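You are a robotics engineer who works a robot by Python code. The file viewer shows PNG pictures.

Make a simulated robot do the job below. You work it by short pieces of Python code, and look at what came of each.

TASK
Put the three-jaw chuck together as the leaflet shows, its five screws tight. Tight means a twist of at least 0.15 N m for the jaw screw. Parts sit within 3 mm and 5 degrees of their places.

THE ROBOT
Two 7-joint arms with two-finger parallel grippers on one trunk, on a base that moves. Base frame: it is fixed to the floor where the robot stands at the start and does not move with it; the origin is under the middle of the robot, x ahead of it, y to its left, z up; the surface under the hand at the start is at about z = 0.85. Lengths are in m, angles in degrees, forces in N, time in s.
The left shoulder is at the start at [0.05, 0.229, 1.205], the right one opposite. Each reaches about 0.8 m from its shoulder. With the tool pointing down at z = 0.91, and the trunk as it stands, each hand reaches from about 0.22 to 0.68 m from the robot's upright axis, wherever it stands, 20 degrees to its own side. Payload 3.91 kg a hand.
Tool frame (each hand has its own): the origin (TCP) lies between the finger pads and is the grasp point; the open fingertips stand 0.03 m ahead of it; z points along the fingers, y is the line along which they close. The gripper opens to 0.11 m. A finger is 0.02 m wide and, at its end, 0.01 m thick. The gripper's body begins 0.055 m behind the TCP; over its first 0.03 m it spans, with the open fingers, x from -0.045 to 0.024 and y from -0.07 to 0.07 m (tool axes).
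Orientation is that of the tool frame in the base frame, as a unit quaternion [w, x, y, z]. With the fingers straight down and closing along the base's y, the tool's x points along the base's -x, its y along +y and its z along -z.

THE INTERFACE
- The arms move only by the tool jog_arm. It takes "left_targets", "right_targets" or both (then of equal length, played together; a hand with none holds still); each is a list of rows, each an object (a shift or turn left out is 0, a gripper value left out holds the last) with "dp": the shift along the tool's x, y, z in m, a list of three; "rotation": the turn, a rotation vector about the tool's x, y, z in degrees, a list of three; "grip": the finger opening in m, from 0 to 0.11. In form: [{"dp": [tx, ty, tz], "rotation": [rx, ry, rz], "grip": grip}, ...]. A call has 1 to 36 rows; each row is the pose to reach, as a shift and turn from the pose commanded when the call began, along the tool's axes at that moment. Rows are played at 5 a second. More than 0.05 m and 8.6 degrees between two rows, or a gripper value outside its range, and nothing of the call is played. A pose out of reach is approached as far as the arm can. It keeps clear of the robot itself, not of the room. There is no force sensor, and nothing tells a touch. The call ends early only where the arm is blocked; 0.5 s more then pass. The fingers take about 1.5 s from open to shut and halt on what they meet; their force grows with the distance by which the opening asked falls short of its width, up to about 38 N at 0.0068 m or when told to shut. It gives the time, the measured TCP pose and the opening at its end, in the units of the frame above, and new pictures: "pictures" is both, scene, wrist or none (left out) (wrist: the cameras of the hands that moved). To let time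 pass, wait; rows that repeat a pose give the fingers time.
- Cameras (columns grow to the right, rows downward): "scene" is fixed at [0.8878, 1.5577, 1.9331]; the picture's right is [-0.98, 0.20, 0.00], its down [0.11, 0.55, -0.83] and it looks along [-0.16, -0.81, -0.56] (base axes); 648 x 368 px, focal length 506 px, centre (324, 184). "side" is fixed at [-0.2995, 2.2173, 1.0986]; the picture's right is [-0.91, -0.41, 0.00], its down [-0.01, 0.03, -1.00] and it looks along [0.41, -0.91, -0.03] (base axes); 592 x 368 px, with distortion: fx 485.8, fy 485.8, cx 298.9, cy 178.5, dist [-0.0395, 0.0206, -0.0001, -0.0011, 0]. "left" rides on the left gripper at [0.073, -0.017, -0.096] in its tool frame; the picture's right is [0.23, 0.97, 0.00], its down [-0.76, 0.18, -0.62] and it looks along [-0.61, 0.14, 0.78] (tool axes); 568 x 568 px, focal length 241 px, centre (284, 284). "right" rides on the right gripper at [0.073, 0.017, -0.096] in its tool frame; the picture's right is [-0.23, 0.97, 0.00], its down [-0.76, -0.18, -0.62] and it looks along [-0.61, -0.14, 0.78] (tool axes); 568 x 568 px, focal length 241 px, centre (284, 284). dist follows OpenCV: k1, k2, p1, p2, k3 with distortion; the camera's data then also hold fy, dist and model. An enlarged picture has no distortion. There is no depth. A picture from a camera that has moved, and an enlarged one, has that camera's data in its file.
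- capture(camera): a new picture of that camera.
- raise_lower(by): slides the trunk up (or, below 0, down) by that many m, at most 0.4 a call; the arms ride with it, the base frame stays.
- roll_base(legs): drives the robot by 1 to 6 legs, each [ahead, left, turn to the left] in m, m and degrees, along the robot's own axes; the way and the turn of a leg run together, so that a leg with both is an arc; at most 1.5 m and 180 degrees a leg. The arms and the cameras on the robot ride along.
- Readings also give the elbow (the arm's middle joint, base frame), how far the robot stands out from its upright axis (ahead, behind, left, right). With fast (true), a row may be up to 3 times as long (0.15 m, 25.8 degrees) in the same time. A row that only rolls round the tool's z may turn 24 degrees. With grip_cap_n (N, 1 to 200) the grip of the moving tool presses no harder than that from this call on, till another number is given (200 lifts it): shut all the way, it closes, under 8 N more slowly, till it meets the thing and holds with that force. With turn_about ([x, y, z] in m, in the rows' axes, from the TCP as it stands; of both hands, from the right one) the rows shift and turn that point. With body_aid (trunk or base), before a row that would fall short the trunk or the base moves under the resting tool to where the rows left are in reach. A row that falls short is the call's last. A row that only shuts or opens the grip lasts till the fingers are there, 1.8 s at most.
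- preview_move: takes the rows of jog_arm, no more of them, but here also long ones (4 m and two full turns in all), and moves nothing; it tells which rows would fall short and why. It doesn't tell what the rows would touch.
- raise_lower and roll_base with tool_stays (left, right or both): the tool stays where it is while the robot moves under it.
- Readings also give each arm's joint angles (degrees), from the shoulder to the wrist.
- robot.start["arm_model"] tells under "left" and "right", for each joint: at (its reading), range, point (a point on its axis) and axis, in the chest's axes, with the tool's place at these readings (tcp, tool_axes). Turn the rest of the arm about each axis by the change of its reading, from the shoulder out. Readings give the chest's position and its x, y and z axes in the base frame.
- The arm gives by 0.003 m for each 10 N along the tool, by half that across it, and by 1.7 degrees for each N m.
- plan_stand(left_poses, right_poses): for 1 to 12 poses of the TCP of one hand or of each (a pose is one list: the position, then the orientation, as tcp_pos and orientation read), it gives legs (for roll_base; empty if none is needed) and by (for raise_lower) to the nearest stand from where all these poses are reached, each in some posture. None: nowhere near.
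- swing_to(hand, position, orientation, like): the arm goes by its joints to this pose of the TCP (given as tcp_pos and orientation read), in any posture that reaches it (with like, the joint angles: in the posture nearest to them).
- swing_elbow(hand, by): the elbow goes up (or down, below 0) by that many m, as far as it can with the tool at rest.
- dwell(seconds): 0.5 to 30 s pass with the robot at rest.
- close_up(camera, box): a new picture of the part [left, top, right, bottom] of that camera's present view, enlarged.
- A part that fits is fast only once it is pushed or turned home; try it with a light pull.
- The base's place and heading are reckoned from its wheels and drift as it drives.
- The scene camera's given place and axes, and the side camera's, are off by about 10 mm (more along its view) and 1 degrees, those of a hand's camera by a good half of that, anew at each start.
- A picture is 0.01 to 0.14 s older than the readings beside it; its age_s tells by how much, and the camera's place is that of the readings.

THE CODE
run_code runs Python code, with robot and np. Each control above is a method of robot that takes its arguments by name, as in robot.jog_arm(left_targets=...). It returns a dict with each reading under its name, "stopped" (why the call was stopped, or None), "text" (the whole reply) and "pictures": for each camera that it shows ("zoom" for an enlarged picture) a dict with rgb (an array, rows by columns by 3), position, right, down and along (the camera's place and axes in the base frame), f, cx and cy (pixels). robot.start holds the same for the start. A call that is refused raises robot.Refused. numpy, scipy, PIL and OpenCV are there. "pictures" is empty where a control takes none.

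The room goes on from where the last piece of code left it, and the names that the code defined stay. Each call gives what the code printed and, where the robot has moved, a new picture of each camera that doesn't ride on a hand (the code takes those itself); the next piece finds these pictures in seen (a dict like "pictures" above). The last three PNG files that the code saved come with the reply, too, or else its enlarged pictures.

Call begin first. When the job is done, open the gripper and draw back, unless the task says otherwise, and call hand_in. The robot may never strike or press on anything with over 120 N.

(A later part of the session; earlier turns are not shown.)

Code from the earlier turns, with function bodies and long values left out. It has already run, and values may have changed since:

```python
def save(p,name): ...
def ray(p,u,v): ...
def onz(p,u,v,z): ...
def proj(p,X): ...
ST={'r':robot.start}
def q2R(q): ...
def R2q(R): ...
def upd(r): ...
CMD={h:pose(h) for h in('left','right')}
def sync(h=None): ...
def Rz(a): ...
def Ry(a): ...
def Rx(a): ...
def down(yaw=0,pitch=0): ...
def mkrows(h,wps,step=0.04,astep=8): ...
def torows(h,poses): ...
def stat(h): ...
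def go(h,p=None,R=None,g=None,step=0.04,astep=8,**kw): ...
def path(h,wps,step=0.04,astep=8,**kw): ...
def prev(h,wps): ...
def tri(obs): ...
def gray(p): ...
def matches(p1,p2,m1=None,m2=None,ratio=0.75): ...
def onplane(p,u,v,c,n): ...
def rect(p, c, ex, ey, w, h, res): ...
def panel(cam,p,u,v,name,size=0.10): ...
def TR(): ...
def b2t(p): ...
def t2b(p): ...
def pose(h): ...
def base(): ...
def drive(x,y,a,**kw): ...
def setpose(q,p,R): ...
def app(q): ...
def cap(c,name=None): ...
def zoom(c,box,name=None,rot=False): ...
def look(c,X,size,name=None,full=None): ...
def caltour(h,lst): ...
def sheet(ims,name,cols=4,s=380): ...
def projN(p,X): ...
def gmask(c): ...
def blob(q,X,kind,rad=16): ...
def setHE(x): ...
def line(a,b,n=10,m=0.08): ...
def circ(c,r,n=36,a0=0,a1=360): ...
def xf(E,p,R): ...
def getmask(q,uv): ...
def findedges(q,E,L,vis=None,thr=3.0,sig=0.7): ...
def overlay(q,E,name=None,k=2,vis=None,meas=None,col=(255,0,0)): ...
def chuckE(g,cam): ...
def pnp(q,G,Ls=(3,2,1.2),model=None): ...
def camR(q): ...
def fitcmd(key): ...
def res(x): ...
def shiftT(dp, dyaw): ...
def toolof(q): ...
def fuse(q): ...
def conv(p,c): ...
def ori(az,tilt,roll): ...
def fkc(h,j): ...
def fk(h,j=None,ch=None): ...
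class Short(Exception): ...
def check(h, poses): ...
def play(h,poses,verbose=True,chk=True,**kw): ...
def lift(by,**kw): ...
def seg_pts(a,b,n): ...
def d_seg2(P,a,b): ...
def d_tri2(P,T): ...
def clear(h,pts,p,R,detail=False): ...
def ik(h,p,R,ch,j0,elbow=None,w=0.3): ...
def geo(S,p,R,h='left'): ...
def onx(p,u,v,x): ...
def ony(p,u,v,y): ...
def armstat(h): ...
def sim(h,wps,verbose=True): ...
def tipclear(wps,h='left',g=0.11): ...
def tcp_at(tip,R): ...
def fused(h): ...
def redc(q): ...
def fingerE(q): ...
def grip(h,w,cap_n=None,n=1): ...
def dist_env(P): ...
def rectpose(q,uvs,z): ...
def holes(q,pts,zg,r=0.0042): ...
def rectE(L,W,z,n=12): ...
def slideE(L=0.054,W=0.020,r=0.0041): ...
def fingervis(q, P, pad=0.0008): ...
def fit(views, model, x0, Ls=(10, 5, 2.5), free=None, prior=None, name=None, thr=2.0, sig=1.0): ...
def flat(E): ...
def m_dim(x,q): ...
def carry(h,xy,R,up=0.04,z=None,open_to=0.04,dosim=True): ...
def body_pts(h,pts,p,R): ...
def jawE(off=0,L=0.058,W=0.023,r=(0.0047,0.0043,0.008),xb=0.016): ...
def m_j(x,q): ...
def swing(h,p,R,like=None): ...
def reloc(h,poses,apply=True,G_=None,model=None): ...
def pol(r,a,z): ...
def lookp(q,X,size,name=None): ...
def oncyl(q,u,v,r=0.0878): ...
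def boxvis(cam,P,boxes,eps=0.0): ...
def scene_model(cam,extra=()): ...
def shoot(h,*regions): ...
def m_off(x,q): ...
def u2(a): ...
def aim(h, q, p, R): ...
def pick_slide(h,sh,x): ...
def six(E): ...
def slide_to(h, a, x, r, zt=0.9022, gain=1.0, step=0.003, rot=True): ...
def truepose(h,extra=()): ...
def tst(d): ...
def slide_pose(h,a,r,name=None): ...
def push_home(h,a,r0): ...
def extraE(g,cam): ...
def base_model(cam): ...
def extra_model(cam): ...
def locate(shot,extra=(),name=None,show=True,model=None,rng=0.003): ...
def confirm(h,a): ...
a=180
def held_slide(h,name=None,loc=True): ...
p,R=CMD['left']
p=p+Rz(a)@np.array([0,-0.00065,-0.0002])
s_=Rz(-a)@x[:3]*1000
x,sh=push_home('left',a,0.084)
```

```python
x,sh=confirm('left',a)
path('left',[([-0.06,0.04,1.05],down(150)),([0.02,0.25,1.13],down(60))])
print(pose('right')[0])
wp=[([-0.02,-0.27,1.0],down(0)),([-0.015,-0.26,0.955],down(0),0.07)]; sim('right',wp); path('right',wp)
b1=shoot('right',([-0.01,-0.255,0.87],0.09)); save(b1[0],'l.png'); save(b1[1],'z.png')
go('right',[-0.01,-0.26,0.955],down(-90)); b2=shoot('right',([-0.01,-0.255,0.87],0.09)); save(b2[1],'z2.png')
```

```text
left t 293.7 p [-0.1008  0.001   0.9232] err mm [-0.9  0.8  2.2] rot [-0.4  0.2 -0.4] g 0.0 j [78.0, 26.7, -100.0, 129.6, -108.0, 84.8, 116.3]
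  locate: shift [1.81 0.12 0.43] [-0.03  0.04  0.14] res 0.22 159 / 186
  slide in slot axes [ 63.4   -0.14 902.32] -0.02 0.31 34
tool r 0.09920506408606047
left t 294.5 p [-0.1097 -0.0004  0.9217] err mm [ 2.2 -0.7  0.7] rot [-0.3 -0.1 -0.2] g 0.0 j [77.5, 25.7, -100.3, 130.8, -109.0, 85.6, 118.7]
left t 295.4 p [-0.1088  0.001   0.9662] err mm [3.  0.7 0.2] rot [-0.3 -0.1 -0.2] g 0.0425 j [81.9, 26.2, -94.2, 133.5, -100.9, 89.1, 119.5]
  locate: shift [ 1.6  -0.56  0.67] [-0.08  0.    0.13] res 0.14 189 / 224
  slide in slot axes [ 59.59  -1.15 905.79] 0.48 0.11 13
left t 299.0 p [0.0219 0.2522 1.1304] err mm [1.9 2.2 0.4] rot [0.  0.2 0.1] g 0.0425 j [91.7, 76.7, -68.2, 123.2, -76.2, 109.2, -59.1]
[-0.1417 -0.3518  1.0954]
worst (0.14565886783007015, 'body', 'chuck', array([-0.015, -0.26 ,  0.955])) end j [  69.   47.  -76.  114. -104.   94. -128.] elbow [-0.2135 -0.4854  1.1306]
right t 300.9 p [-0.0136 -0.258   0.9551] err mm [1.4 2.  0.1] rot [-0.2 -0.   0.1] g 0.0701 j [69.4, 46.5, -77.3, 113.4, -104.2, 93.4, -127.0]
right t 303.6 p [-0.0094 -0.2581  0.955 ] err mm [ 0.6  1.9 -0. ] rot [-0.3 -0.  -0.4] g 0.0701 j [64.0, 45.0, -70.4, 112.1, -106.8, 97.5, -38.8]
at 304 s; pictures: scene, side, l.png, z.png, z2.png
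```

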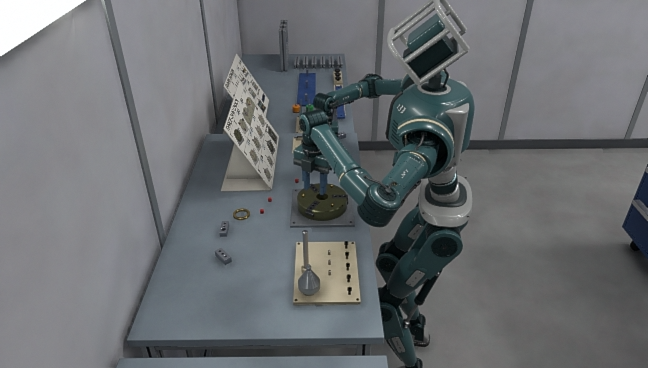

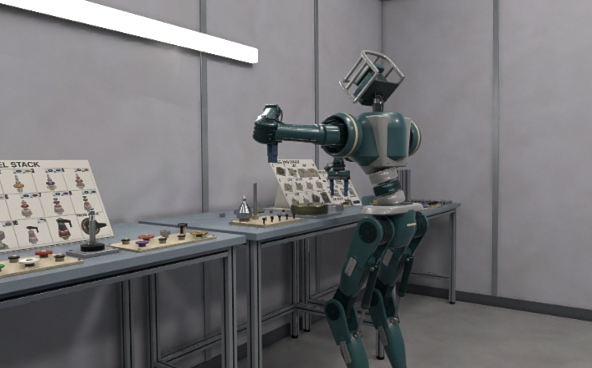

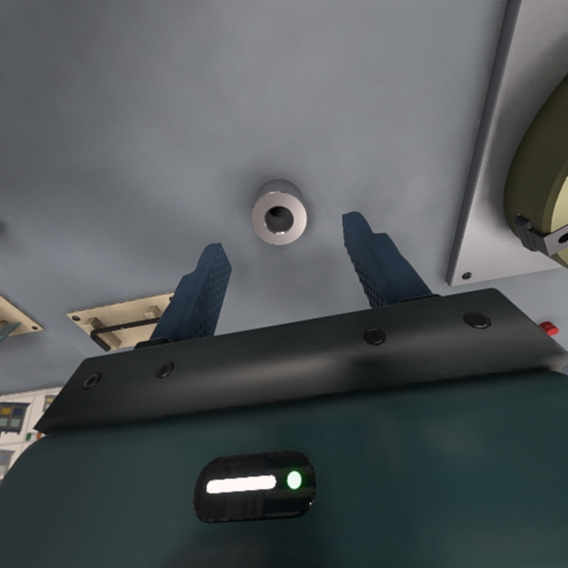

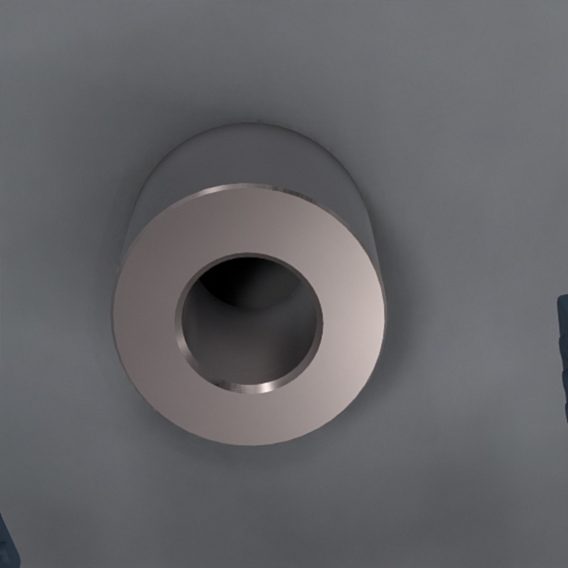

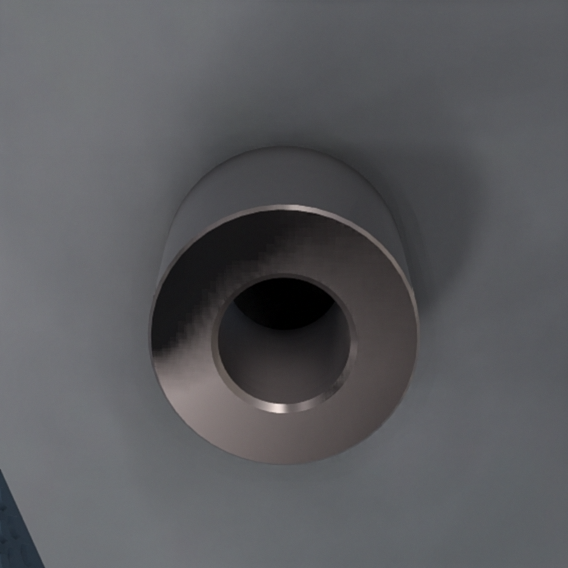

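```python
def cylE(c,r,h,cam,ax=None,n=32,bottom=True,top=True,ns=6):
    # c: centre of the top face; outline of a cylinder hanging h below it
    R=np.eye(3) if ax is None else ax; cl=R.T@(cam-c); D=np.hypot(cl[0],cl[1]); ph=np.degrees(np.arctan2(cl[1],cl[0])); al=np.degrees(np.arccos(min(r/D,1)))
    Es=[]
    if top: Es.append(circ([0,0,0],r,n))
    if bottom: Es.append(circ([0,0,-h],r,n//3,ph-al*.9,ph+al*.9))
    for s in(-1,1):
        p=pol(r,ph+s*al,0); Es.append(line(p,p-[0,0,h],ns,.15))
    return xf(np.vstack(Es),c,R)
def m_bush(x,q):
    E=np.vstack([cylE(x[:3]-[0,0,0.0006],x[3],x[4],q['position']),circ(x[:3],x[5],24)]); return E,np.ones(len(E),bool)
X,e=tri([(b1[1],249,322),(b2[1],284,343)]); print(X,e)
x,e,n=fit([b1[1],b2[1]],m_bush,[*X,0.0205,X[2]-0.8505,0.0112],Ls=(12,6,3),name='o.png'); print(np.round(x*1000,2),e,n); XB=x
```

```text
[-0.011  -0.2602  0.8814] [5.09, 5.05]
[ -10.99 -260.36  881.95   20.42   30.91   10.57] 1.3353924734541094 120
at 304 s; pictures: o.png
```

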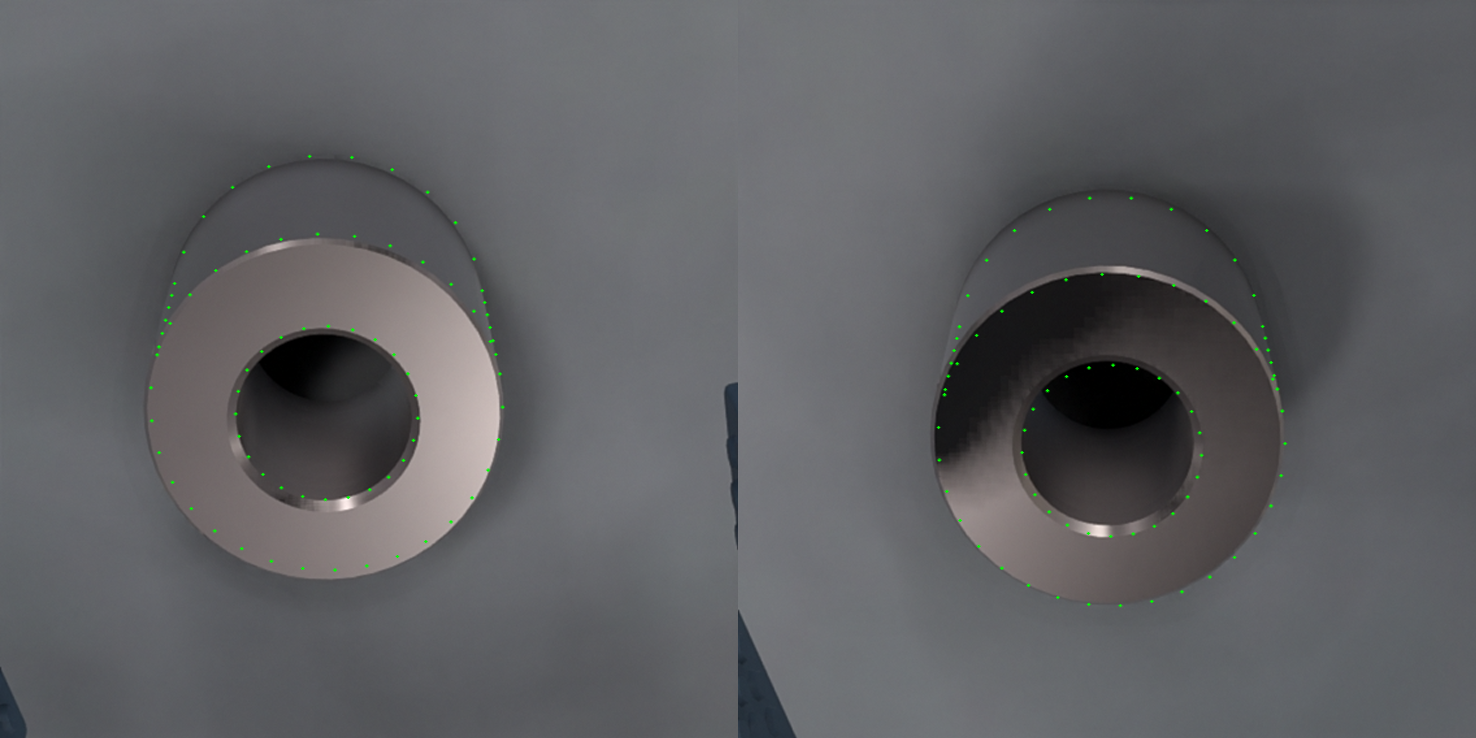

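```python
R=down(-45); pg=tcp_at([XB[0],XB[1],0.8715],R)-np.array([0.001,0.002,0])*0.7
go('right',pg+[0,0,0.02],R,g=0.056); go('right',pg,R,step=0.008)
w=grip('right',0,200,3); hb=shoot('right',([XB[0],XB[1],0.87],0.08)); save(hb[1],'z.png')
x,e,n=fit([hb[1]],m_bush,XB,Ls=(20,10,5,2.5),free=[0,1,2,5],name='o.png'); tp,tR=toolof(hb[0]); print(np.round(x*1000,2),e,n,'in tool',tR.T@(x[:3]-tp)*1000)
go('right',pg+[0,0,0.075],R,step=0.02)
wp=[([0.12,0.16,1.08],down(140,0),0.11),(pol(0.16,50,1.03),down(230,15)),(pol(0.16,50,0.965),down(230,30))]
sim('left',wp)
for w_ in wp: path('left',[w_])
armstat('left')
```

```text
right t 305.2 p [-0.0126 -0.2594  0.9195] err mm [-0.9  2.3 -2. ] rot [-0.3 -0.2 -0. ] g 0.0559 j [63.6, 46.0, -76.3, 111.2, -109.2, 91.3, -84.4]
right t 306.1 p [-0.0112 -0.261   0.9013] err mm [ 0.5  0.8 -0.2] rot [-0.4 -0.1  0.1] g 0.0559 j [61.8, 45.6, -77.5, 109.8, -111.3, 89.1, -84.7]
right grip 0.0413
[ -10.53 -261.13  881.32   20.42   30.91   10.95] 0.43146685086868486 58 in tool [-1.059  -0.3647 20.0964]
right t 308.5 p [-0.0112 -0.2592  0.9751] err mm [ 0.5  2.6 -1.4] rot [-0.4 -0.   0.1] g 0.0413 j [68.9, 46.1, -72.6, 113.3, -102.8, 97.5, -82.9]
worst (0.07703247565202498, 'fore', 'rod', array([0.103, 0.123, 0.965])) end j [ 72.  54. -79.  92. -71.  82.  97.] elbow [-0.0452  0.4103  1.1507]
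left t 311.0 p [0.1237 0.1592 1.0818] err mm [ 3.7 -0.8  1.8] rot [ 0.  0. -0.] g 0.11 j [93.1, 53.8, -81.1, 102.4, -85.8, 100.7, 21.2]
left t 313.8 p [0.1044 0.1235 1.0312] err mm [1.5 0.9 1.2] rot [0.1 0.  0.2] g 0.11 j [87.3, 53.5, -83.6, 100.5, -76.6, 89.5, 109.7]
left t 314.7 p [0.1049 0.123  0.964 ] err mm [ 2.   0.5 -1. ] rot [-0.4  0.1  0.2] g 0.11 j [75.7, 54.3, -82.6, 91.9, -68.3, 81.6, 96.2]
shoulder [-0.2804  0.215   1.1983] elbow [-0.0431  0.4102  1.1521] wrist [0.1667 0.1962 1.1284] [(0.078, 'fore', 'rod'), (0.092, 'fore2', 'rod'), (0.116, 'elbow', 'rod'), (0.124, 'upper', 'rod')] chest z 1.1982539681669173
at 315 s; pictures: scene, side, z.png, o.png
```

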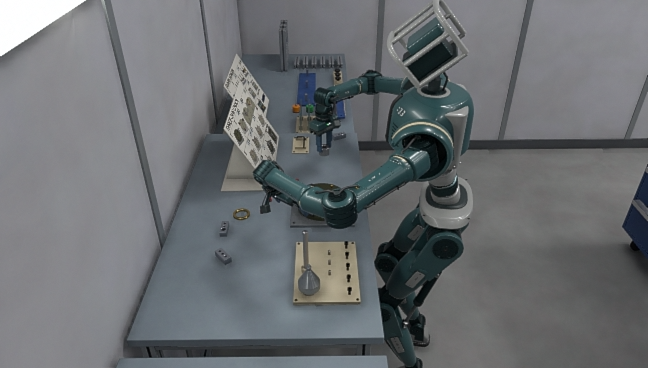

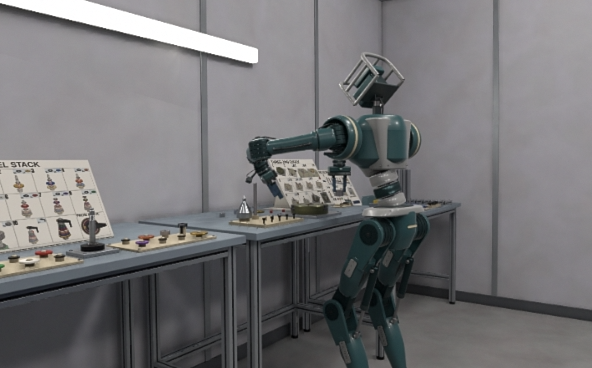

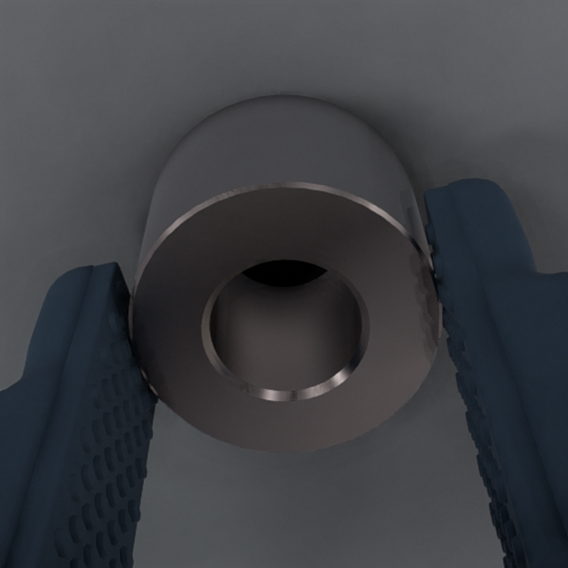

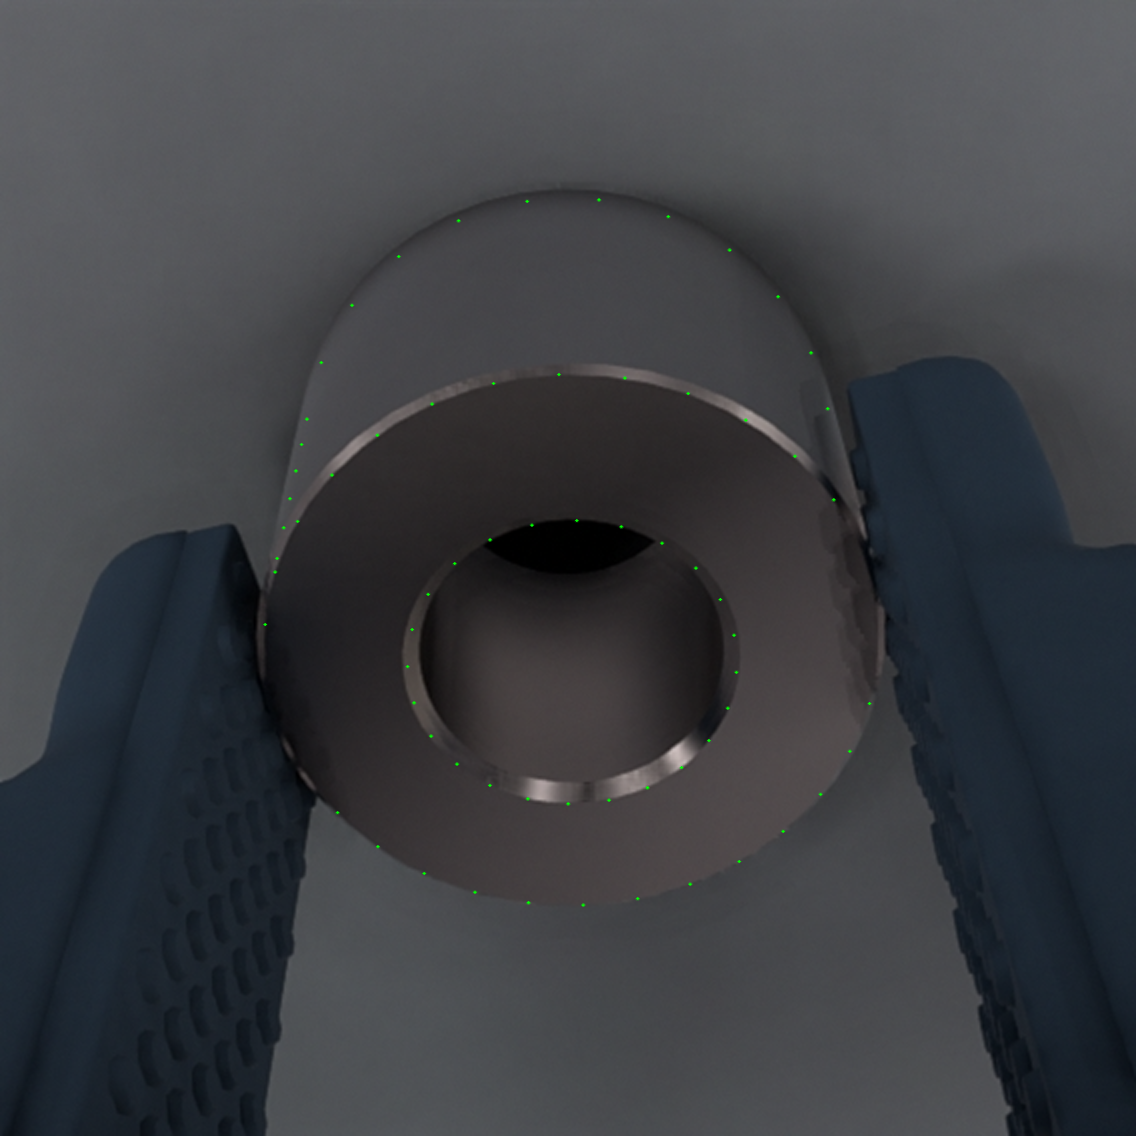

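```python
pb=np.array([0,0,0.9375])-R@np.array([-0.001,-0.0003,0.020])
wp=[([0,-0.1,0.99],R),(pb+[0,0,0.02],R),(pb,R)]; sim('right',wp); path('right',wp,step=0.02)
def boxZ(c,hx,hy,z0,z1,yaw=0): return (np.array([c[0],c[1],(z0+z1)/2]),[hx,hy,(z1-z0)/2],Rz(yaw))
def handboxes(h):
    p,R=pose(h); g=ST['r'][h+'_grip_width']/2
    return [(p+R@[0,s*(g+.007),-0.015],[.012,.009,.046],R) for s in(-1,1)]+[(p+R@[-.01,0,-0.1],[.036,.066,.046],R)]
def both(h,o,c,size,extra,size2=None):
    s1=shoot(h,(c,size),([0,0,0.902],0.22)); s2=shoot(o,(c,size2 or size),([0,0,0.89],0.25))
    locate([s1[0],s1[2]],extra=list(extra)+handboxes(o)); locate([s2[0],s2[2]],extra=list(extra)+handboxes(h))
    for s in(s1,s2): setpose(s[1],s[0]['position'],camR(s[0]))
    return s1,s2
s1,s2=both('right','left',[0,0,0.915],0.075,[boxZ([0,0],.022,.022,.902,.94)])
save(s1[1],'z.png'); save(s2[1],'z2.png'); E,V=scene_model(s2[0]['position'],handboxes('right')); overlay(s2[2],E,'o.png',vis=V,col=(255,0,255))
```

```text
worst (0.09649861020443096, 'body', 'chuck', array([-0.   ,  0.001,  0.958])) end j [  73.    2.  -82.   94. -107.   99.  -57.] elbow [-0.083  -0.2855  1.1079]
right t 318.2 p [0.0009 0.0028 0.9554] err mm [ 1.4  1.9 -2.1] rot [-0.4 -0.   0.1] g 0.0413 j [74.2, 1.8, -83.8, 93.3, -105.7, 96.6, -57.2]
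  locate: shift [0.27 0.32 1.27] [-0.    0.01  0.1 ] res 0.15 339 / 354
  locate: shift [-0.04  0.4   0.49] [-0.13  0.    0.04] res 0.21 252 / 293
at 318 s; pictures: scene, side, z.png, z2.png, o.png
```

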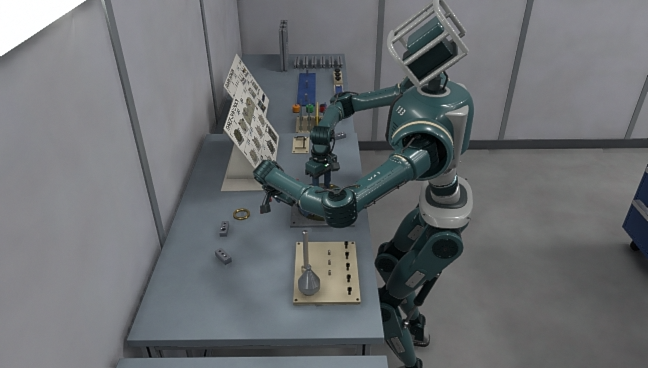

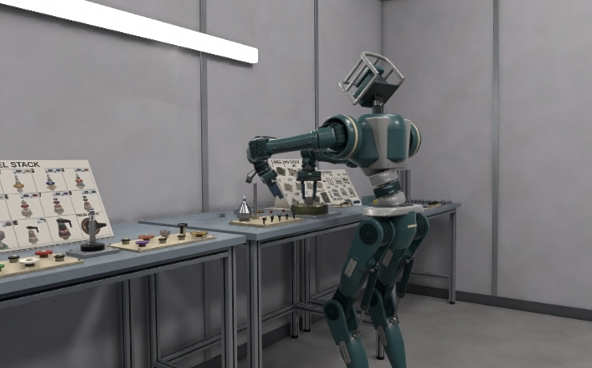

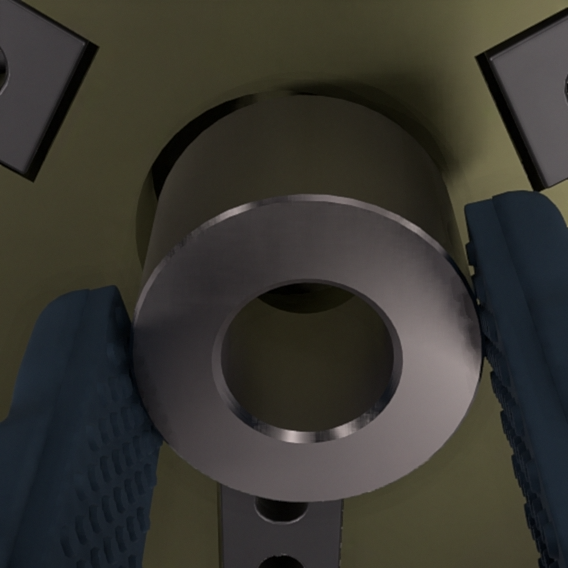

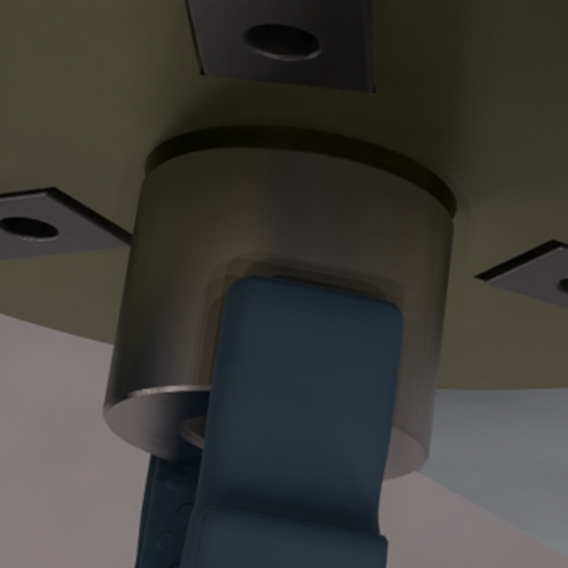

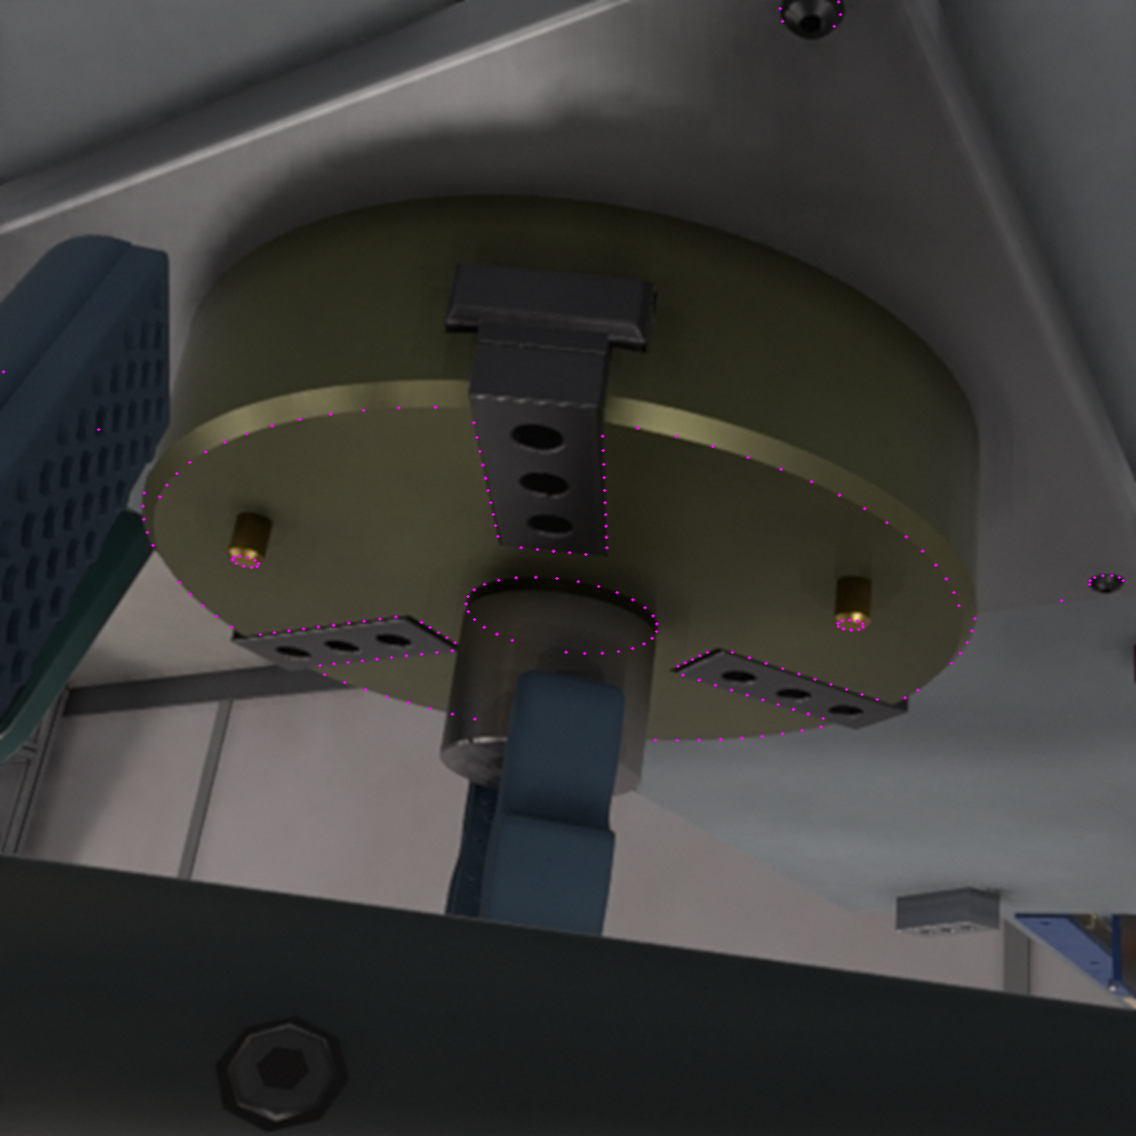

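```python
def chamE(c,r,h,ch,cam,ax=None,n=32,ns=6,bottom=True,top=True):
    R=np.eye(3) if ax is None else ax; cl=R.T@(cam-c); D=np.hypot(cl[0],cl[1]); ph=np.degrees(np.arctan2(cl[1],cl[0])); al=np.degrees(np.arccos(min(r/D,1)))
    Es=[];V=[]
    if top:
        e=circ([0,0,-ch],r,n); d=cl-e[:,:3]; s=((d[:,:2]*e[:,:2]).sum(1)/r+d[:,2])/np.linalg.norm(d,axis=1); Es.append(e); V.append(s>0.1)
        Es.append(circ([0,0,0],r-ch,n)); V.append((s>0.8)|(s<0.1))
    if bottom: Es.append(circ([0,0,-h],r,n//2,ph-al*.9,ph+al*.9)); V.append(np.ones(n//2,bool))
    for s in(-1,1):
        p=pol(r,ph+s*al,-ch); Es.append(line(p,p-[0,0,h-ch],ns,.1)); V.append(np.ones(ns,bool))
    return xf(np.vstack(Es),c,R),np.concatenate(V)
def othervis(q,P):
    o='left' if q['cam']=='right' else 'right'
    p,R=q.get('other') or (pose(o)); g=ST['r'][o+'_grip_width']/2
    return boxvis(q['position'],P,[(p+R@[0,s*(g+.0065),-0.015],[.0115,.0065,.046],R) for s in(-1,1)])
def m_bush(x,q):
    ax=Rx(x[6])@Ry(x[7]); E,V=chamE(x[:3],x[3],x[4],0.0006,q['position'],ax)
    e=xf(circ([0,0,0],x[5],24),x[:3],ax); E=np.vstack([E,e]); V=np.r_[V,np.ones(24,bool)]
    return E,V&othervis(q,E[:,:3])&(E[:,2]>0.9022)
tp,tR=toolof(s1[0]); x0=np.r_[tp+tR@[-0.001,-0.0003,0.0200],0.0207,0.031,0.0112,0,0]
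x,e,n=fit([s1[1],s2[1]],m_bush,x0,Ls=(8,4,2),prior=np.array([.002,.002,.002,.0003,.002,.0005,.5,.5]),name='o.png'); print(np.round(x[:6]*1000,2),x[6:],e,n,'in tool',tR.T@(x[:3]-tp)*1000); XB=x
```

```text
[  1.9    2.48 937.8   20.82  31.45  11.16] [-0.0996  0.1837] 0.16111267162488951 130 in tool [-0.671  -0.3437 20.0306]
at 318 s; pictures: o.png
```

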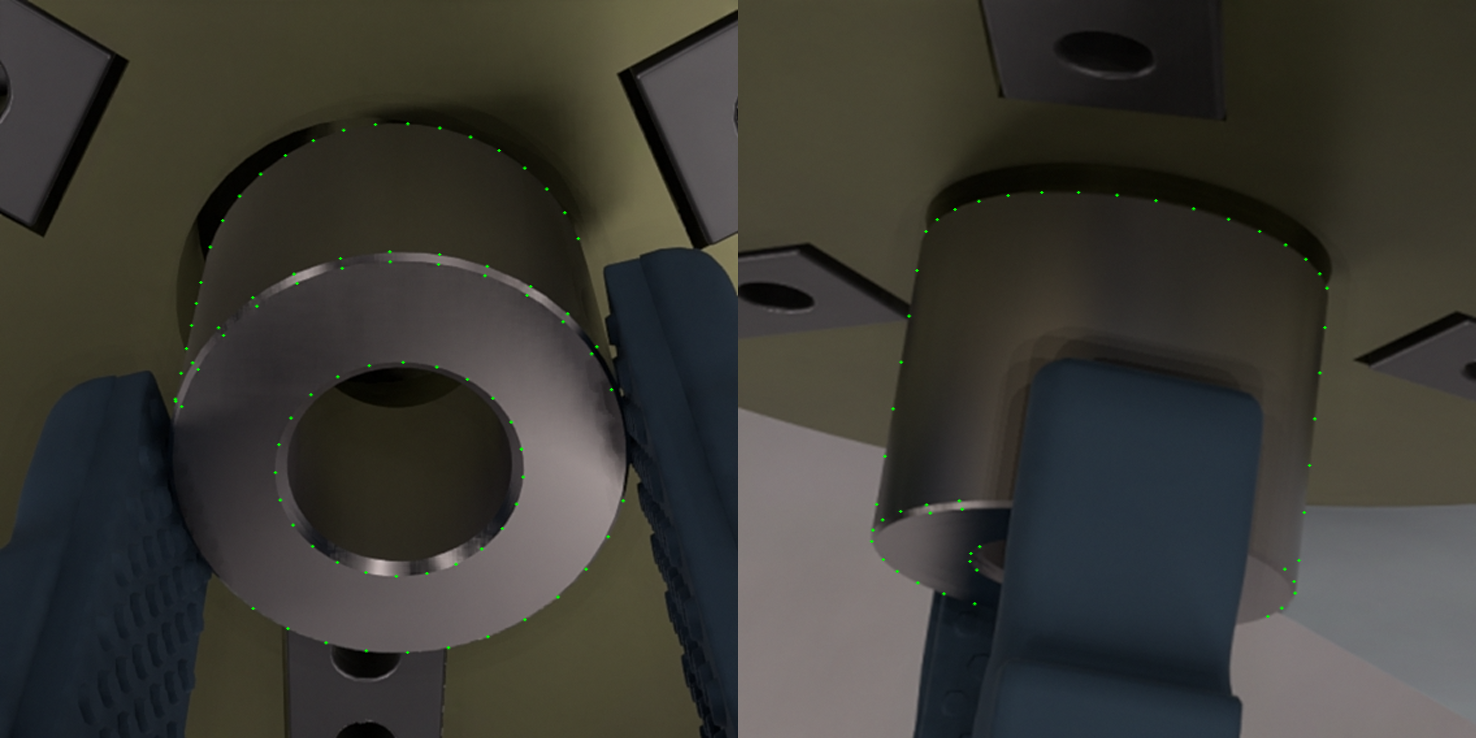

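```python
def arrive(h,p,R=None,up=0.004):
    R=CMD[h][1] if R is None else R
    return play(h,[(p+[0,0,up],R,None)]*2+[(p+[0,0,up/2],R,None),(p,R,None)],verbose=False,chk=False)
def servo(h,meas,target,tol=0.00025,ztol=0.0012,n=5,up=0.004):
    for i in range(n):
        c=meas(); e=np.array(target)-c; print('   off mm',np.round(-e*1000,2))
        if np.hypot(e[0],e[1])<tol and abs(e[2])<ztol: return True
        if i==n-1: return False
        if abs(e[2])<0.0005: e[2]=0
        arrive(h,CMD[h][0]+e*(1 if i==0 else 0.8),up=up)
def meas_bush():
    global s1,s2,XB
    s1,s2=both('right','left',[0,0,0.915],0.075,[boxZ([0,0],.022,.022,.902,.94)])
    tp,tR=toolof(s1[0]); x0=np.r_[tp+tR@[-0.00067,-0.00034,0.0200],XB[3:]]
    x,e,n=fit([s1[1],s2[1]],m_bush,x0,Ls=(6,3,2),free=[0,1,2,6,7],prior=np.array([.002,.002,.002,.0003,.002,.0005,.5,.5]))
    print('   bush',np.round(x[:3]*1000,2),np.round(x[6:],2),round(e,2),n,'in tool',np.round(tR.T@(x[:3]-tp)*1000,2))
    return x[:3]+Rx(x[6])@Ry(x[7])@[0,0,-0.032]
print(servo('right',meas_bush,[0,0,0.9040])); save(s1[1],'z.png'); save(s2[1],'z2.png')
```

```text
locate: shift [0.27 0.31 1.26] [0.01 0.02 0.1 ] res 0.15 339 / 354
  locate: shift [-0.03  0.42  0.49] [-0.13  0.01  0.05] res 0.19 252 / 293
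   bush [  1.9    2.48 937.8 ] [-0.1   0.18] 0.18 127 in tool [-0.67 -0.34 20.02]
   off mm [1.8  2.42 1.8 ]
  locate: shift [0.41 0.25 1.21] [-0.01 -0.    0.13] res 0.15 320 / 339
  locate: shift [0.02 0.3  0.51] [-0.12 -0.05  0.02] res 0.19 254 / 293
   bush [ -0.26  -0.09 935.42] [-0.11  0.2 ] 0.31 129 in tool [-0.66 -0.32 20.05]
   off mm [-0.37 -0.15 -0.58]
  locate: shift [0.51 0.7  0.89] [ 0.03 -0.01  0.08] res 0.14 322 / 342
  locate: shift [-0.01  0.34  0.46] [-0.12 -0.04  0.03] res 0.18 256 / 293
   bush [ -0.01  -0.11 936.41] [-0.11  0.25] 0.26 128 in tool [-0.68 -0.32 20.08]
   off mm [-0.15 -0.17  0.41]
True
at 320 s; pictures: scene, side, z.png, z2.png
```

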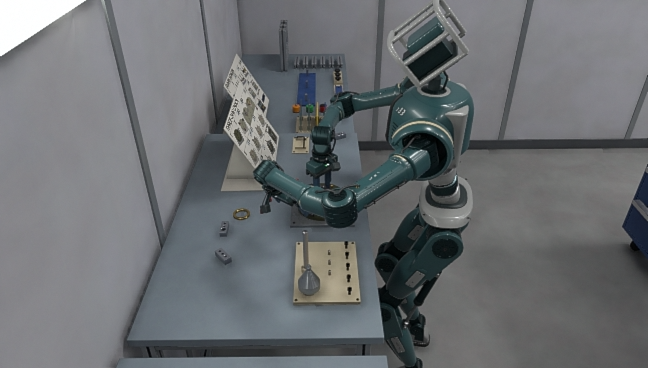

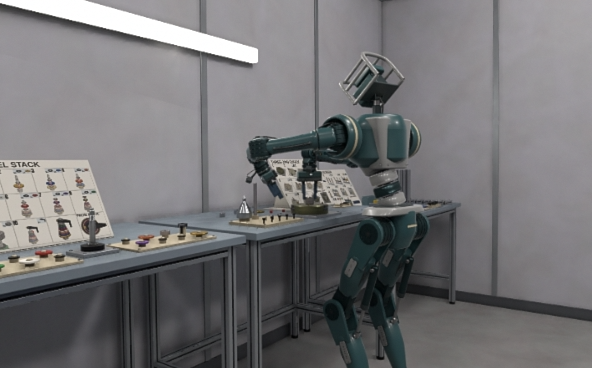

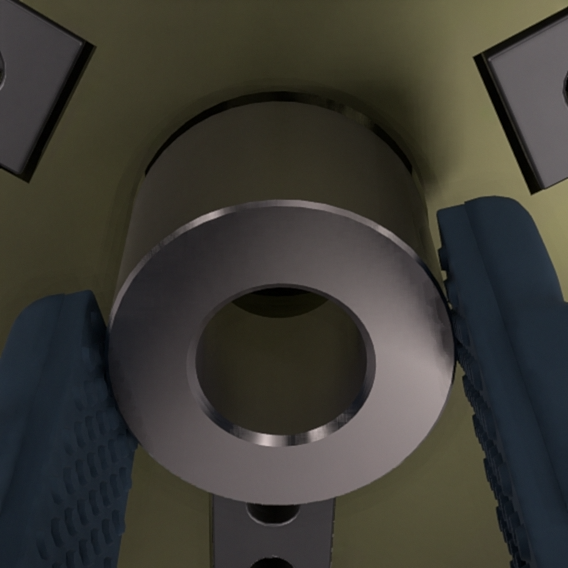

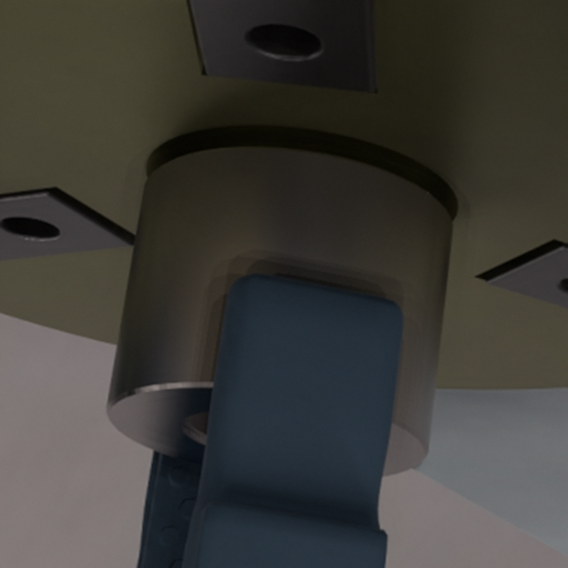

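```python
def dz(h,d,step=0.002,v=False): return go(h,CMD[h][0]+[0,0,d],None,step=step,verbose=v,chk=False)
c=meas_bush()
for d in(-0.006,-0.007,-0.007):
    dz('right',d); c2=meas_bush(); print('moved',(c2[2]-c[2])*1000,'of',d*1000)
    if c2[2]-c[2]>d+0.002: break
    c=c2
save(s1[1],'z.png'); save(s2[1],'z2.png')
```

```text
locate: shift [0.51 0.7  0.88] [ 0.04 -0.01  0.08] res 0.15 325 / 342
  locate: shift [-0.04  0.31  0.44] [-0.13 -0.05  0.03] res 0.19 253 / 293
   bush [ -0.01  -0.1  936.4 ] [-0.11  0.23] 0.26 127 in tool [-0.67 -0.32 20.07]
  locate: shift [0.05 0.2  0.84] [-0.02 -0.03  0.12] res 0.15 322 / 339
  locate: shift [-0.03  0.27  0.52] [-0.11 -0.06  0.02] res 0.2 255 / 293
   bush [  0.13  -0.3  930.58] [0.01 0.26] 0.2 97 in tool [-0.67 -0.32 20.05]
moved -5.819266708616544 of -6.0
  locate: shift [0.05 0.23 0.94] [-0.1  -0.02  0.15] res 0.18 302 / 317
  locate: shift [-0.11  0.32  0.5 ] [-0.11 -0.06  0.02] res 0.18 252 / 293
   bush [ -0.33  -0.04 922.73] [0.04 0.11] 0.23 98 in tool [-0.62 -0.32 20.  ]
moved -7.854686755141338 of -7.0
  locate: shift [0.11 0.69 0.61] [-0.09 -0.    0.1 ] res 0.17 295 / 311
  locate: shift [0.02 0.41 0.52] [-0.12 -0.05  0.04] res 0.19 251 / 293
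   bush [ -0.11  -0.33 916.51] [-0.    0.27] 0.25 95 in tool [-0.67 -0.32 20.06]
moved -6.213605476235173 of -7.0
at 323 s; pictures: scene, side, z.png, z2.png
```

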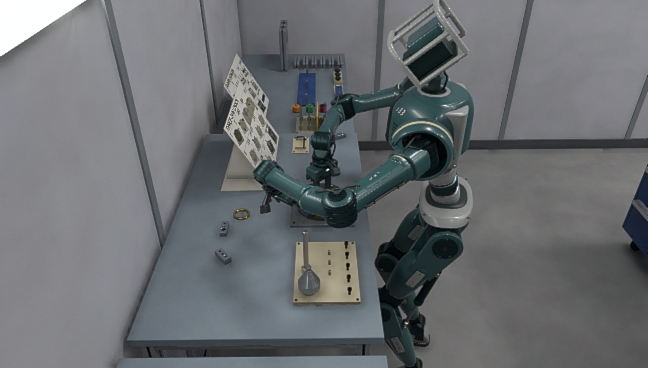

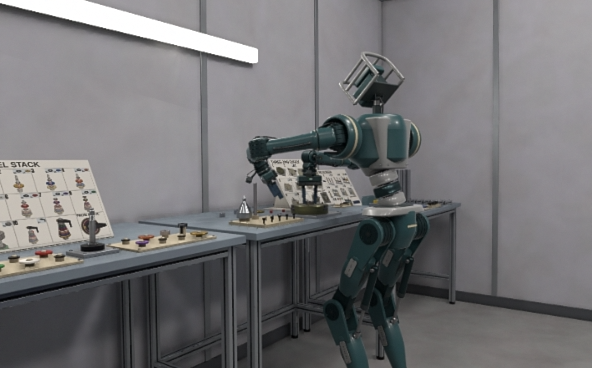

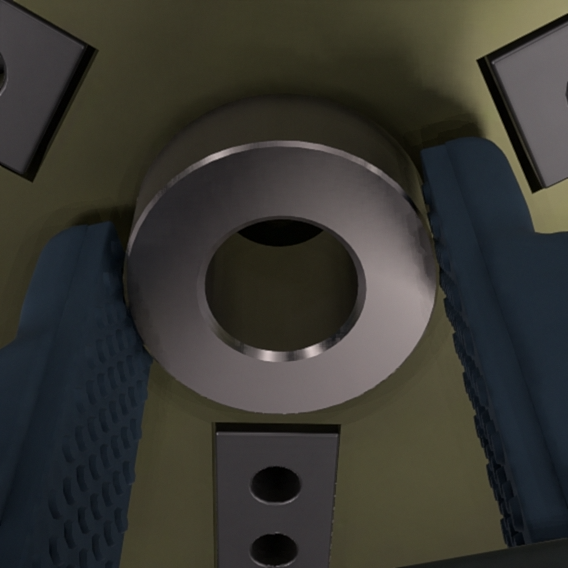

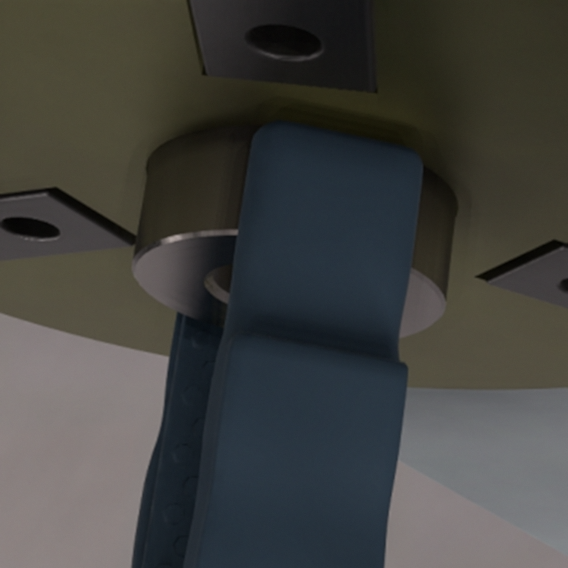

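```python
dz('right',-0.003); c=meas_bush()
grip('right',0.055,None,2); dz('right',0.02,0.01)
def bush_z(h,o,zg=0.910,name=None):
    global s1,s2
    s1,s2=both(h,o,[0,0,0.908],0.075,[boxZ([0,0],.022,.022,.902,.915)]); best=None
    for z_ in(zg-.003,zg,zg+.003):
        x0=np.r_[0,0,z_,XB[3:6],0,0]
        x,e,n=fit([s1[1],s2[1]],m_bush,x0,Ls=(8,4,2),free=[0,1,2],prior=np.array([.001,.001,.004,.0003,.002,.0005,.5,.5]))
        if best is None or e/n**2<best[1]/best[2]**2: best=(x,e,n)
    x,e,n=fit([s1[1],s2[1]],m_bush,best[0],Ls=(2,),free=[0,1,2],name=name); print('   bush top',np.round(x[:3]*1000,2),round(e,2),n); return x[2]
zb=bush_z('right','left',name='o.png')
```

```text
locate: shift [0.34 0.55 0.6 ] [-0.06 -0.01  0.12] res 0.18 284 / 300
  locate: shift [0.01 0.38 0.59] [-0.11 -0.06  0.03] res 0.18 244 / 285
   bush [ -0.02  -0.33 913.48] [-0.1  0.3] 0.22 91 in tool [-0.67 -0.34 20.08]
right grip 0.0554
  locate: shift [0.22 1.   0.07] [-0.1  -0.03  0.12] res 0.15 323 / 339
  locate: shift [-0.05  0.29  0.46] [-0.12 -0.05  0.03] res 0.19 273 / 309
   bush top [  0.03  -0.16 909.99] 0.31 100
at 326 s; pictures: scene, side, o.png
```

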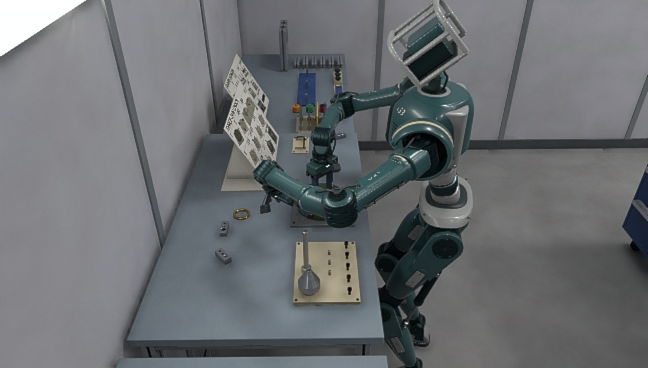

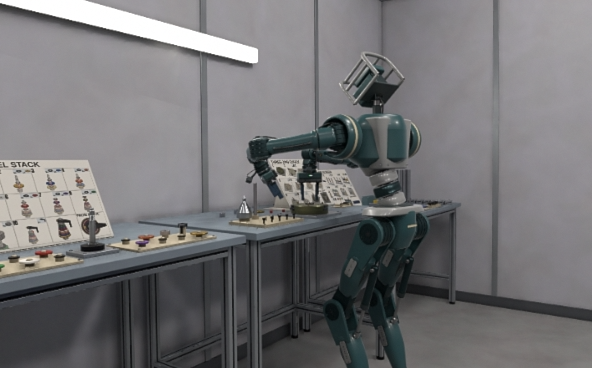

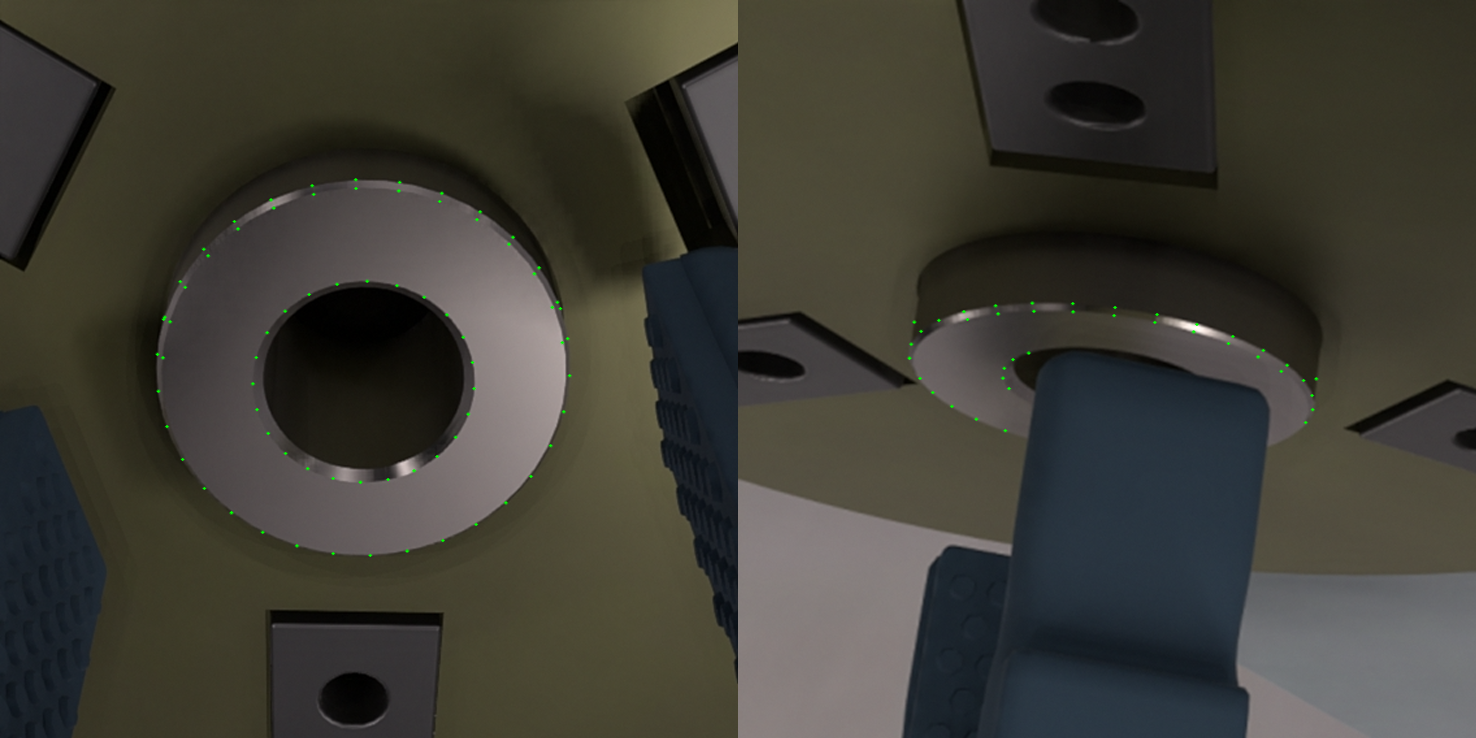

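```python
grip('right',0.024,None,2)
tp,_=toolof(s1[0]); print(tp)
go('right',CMD['right'][0]+[0,0,0.944-tp[2]],None,step=0.004,verbose=False)
for d in(0,-0.003,-0.003,-0.003):
    if d: dz('right',d)
    sh=shoot('right',([0,0,0.902],0.22)); tp,_=locate(sh,extra=[boxZ([0,0],.022,.022,.902,.915)]+handboxes('left'),show=False); print('cmd z',round(CMD['right'][0][2]*1000,2),'true',np.round(tp*1000,2))
dz('right',0.025,0.01); grip('right',0.055); zb=bush_z('right','left',name='o.png')
```

```text
right grip 0.0245
[-0.0011  0.0008  0.9518]
cmd z 945.36 true [ -0.36   1.03 944.71]
cmd z 942.36 true [ -0.74   1.07 942.38]
cmd z 939.36 true [ -0.82   1.07 941.28]
cmd z 936.36 true [ -0.82   1.06 941.28]
right grip 0.0553
  locate: shift [-0.47  1.69  1.29] [-0.06  0.04  0.11] res 0.15 338 / 354
  locate: shift [-0.23  0.68 -0.27] [-0.13 -0.05  0.03] res 0.19 271 / 307
   bush top [  0.05  -0.19 909.99] 0.25 121
at 331 s; pictures: scene, side, o.png
```

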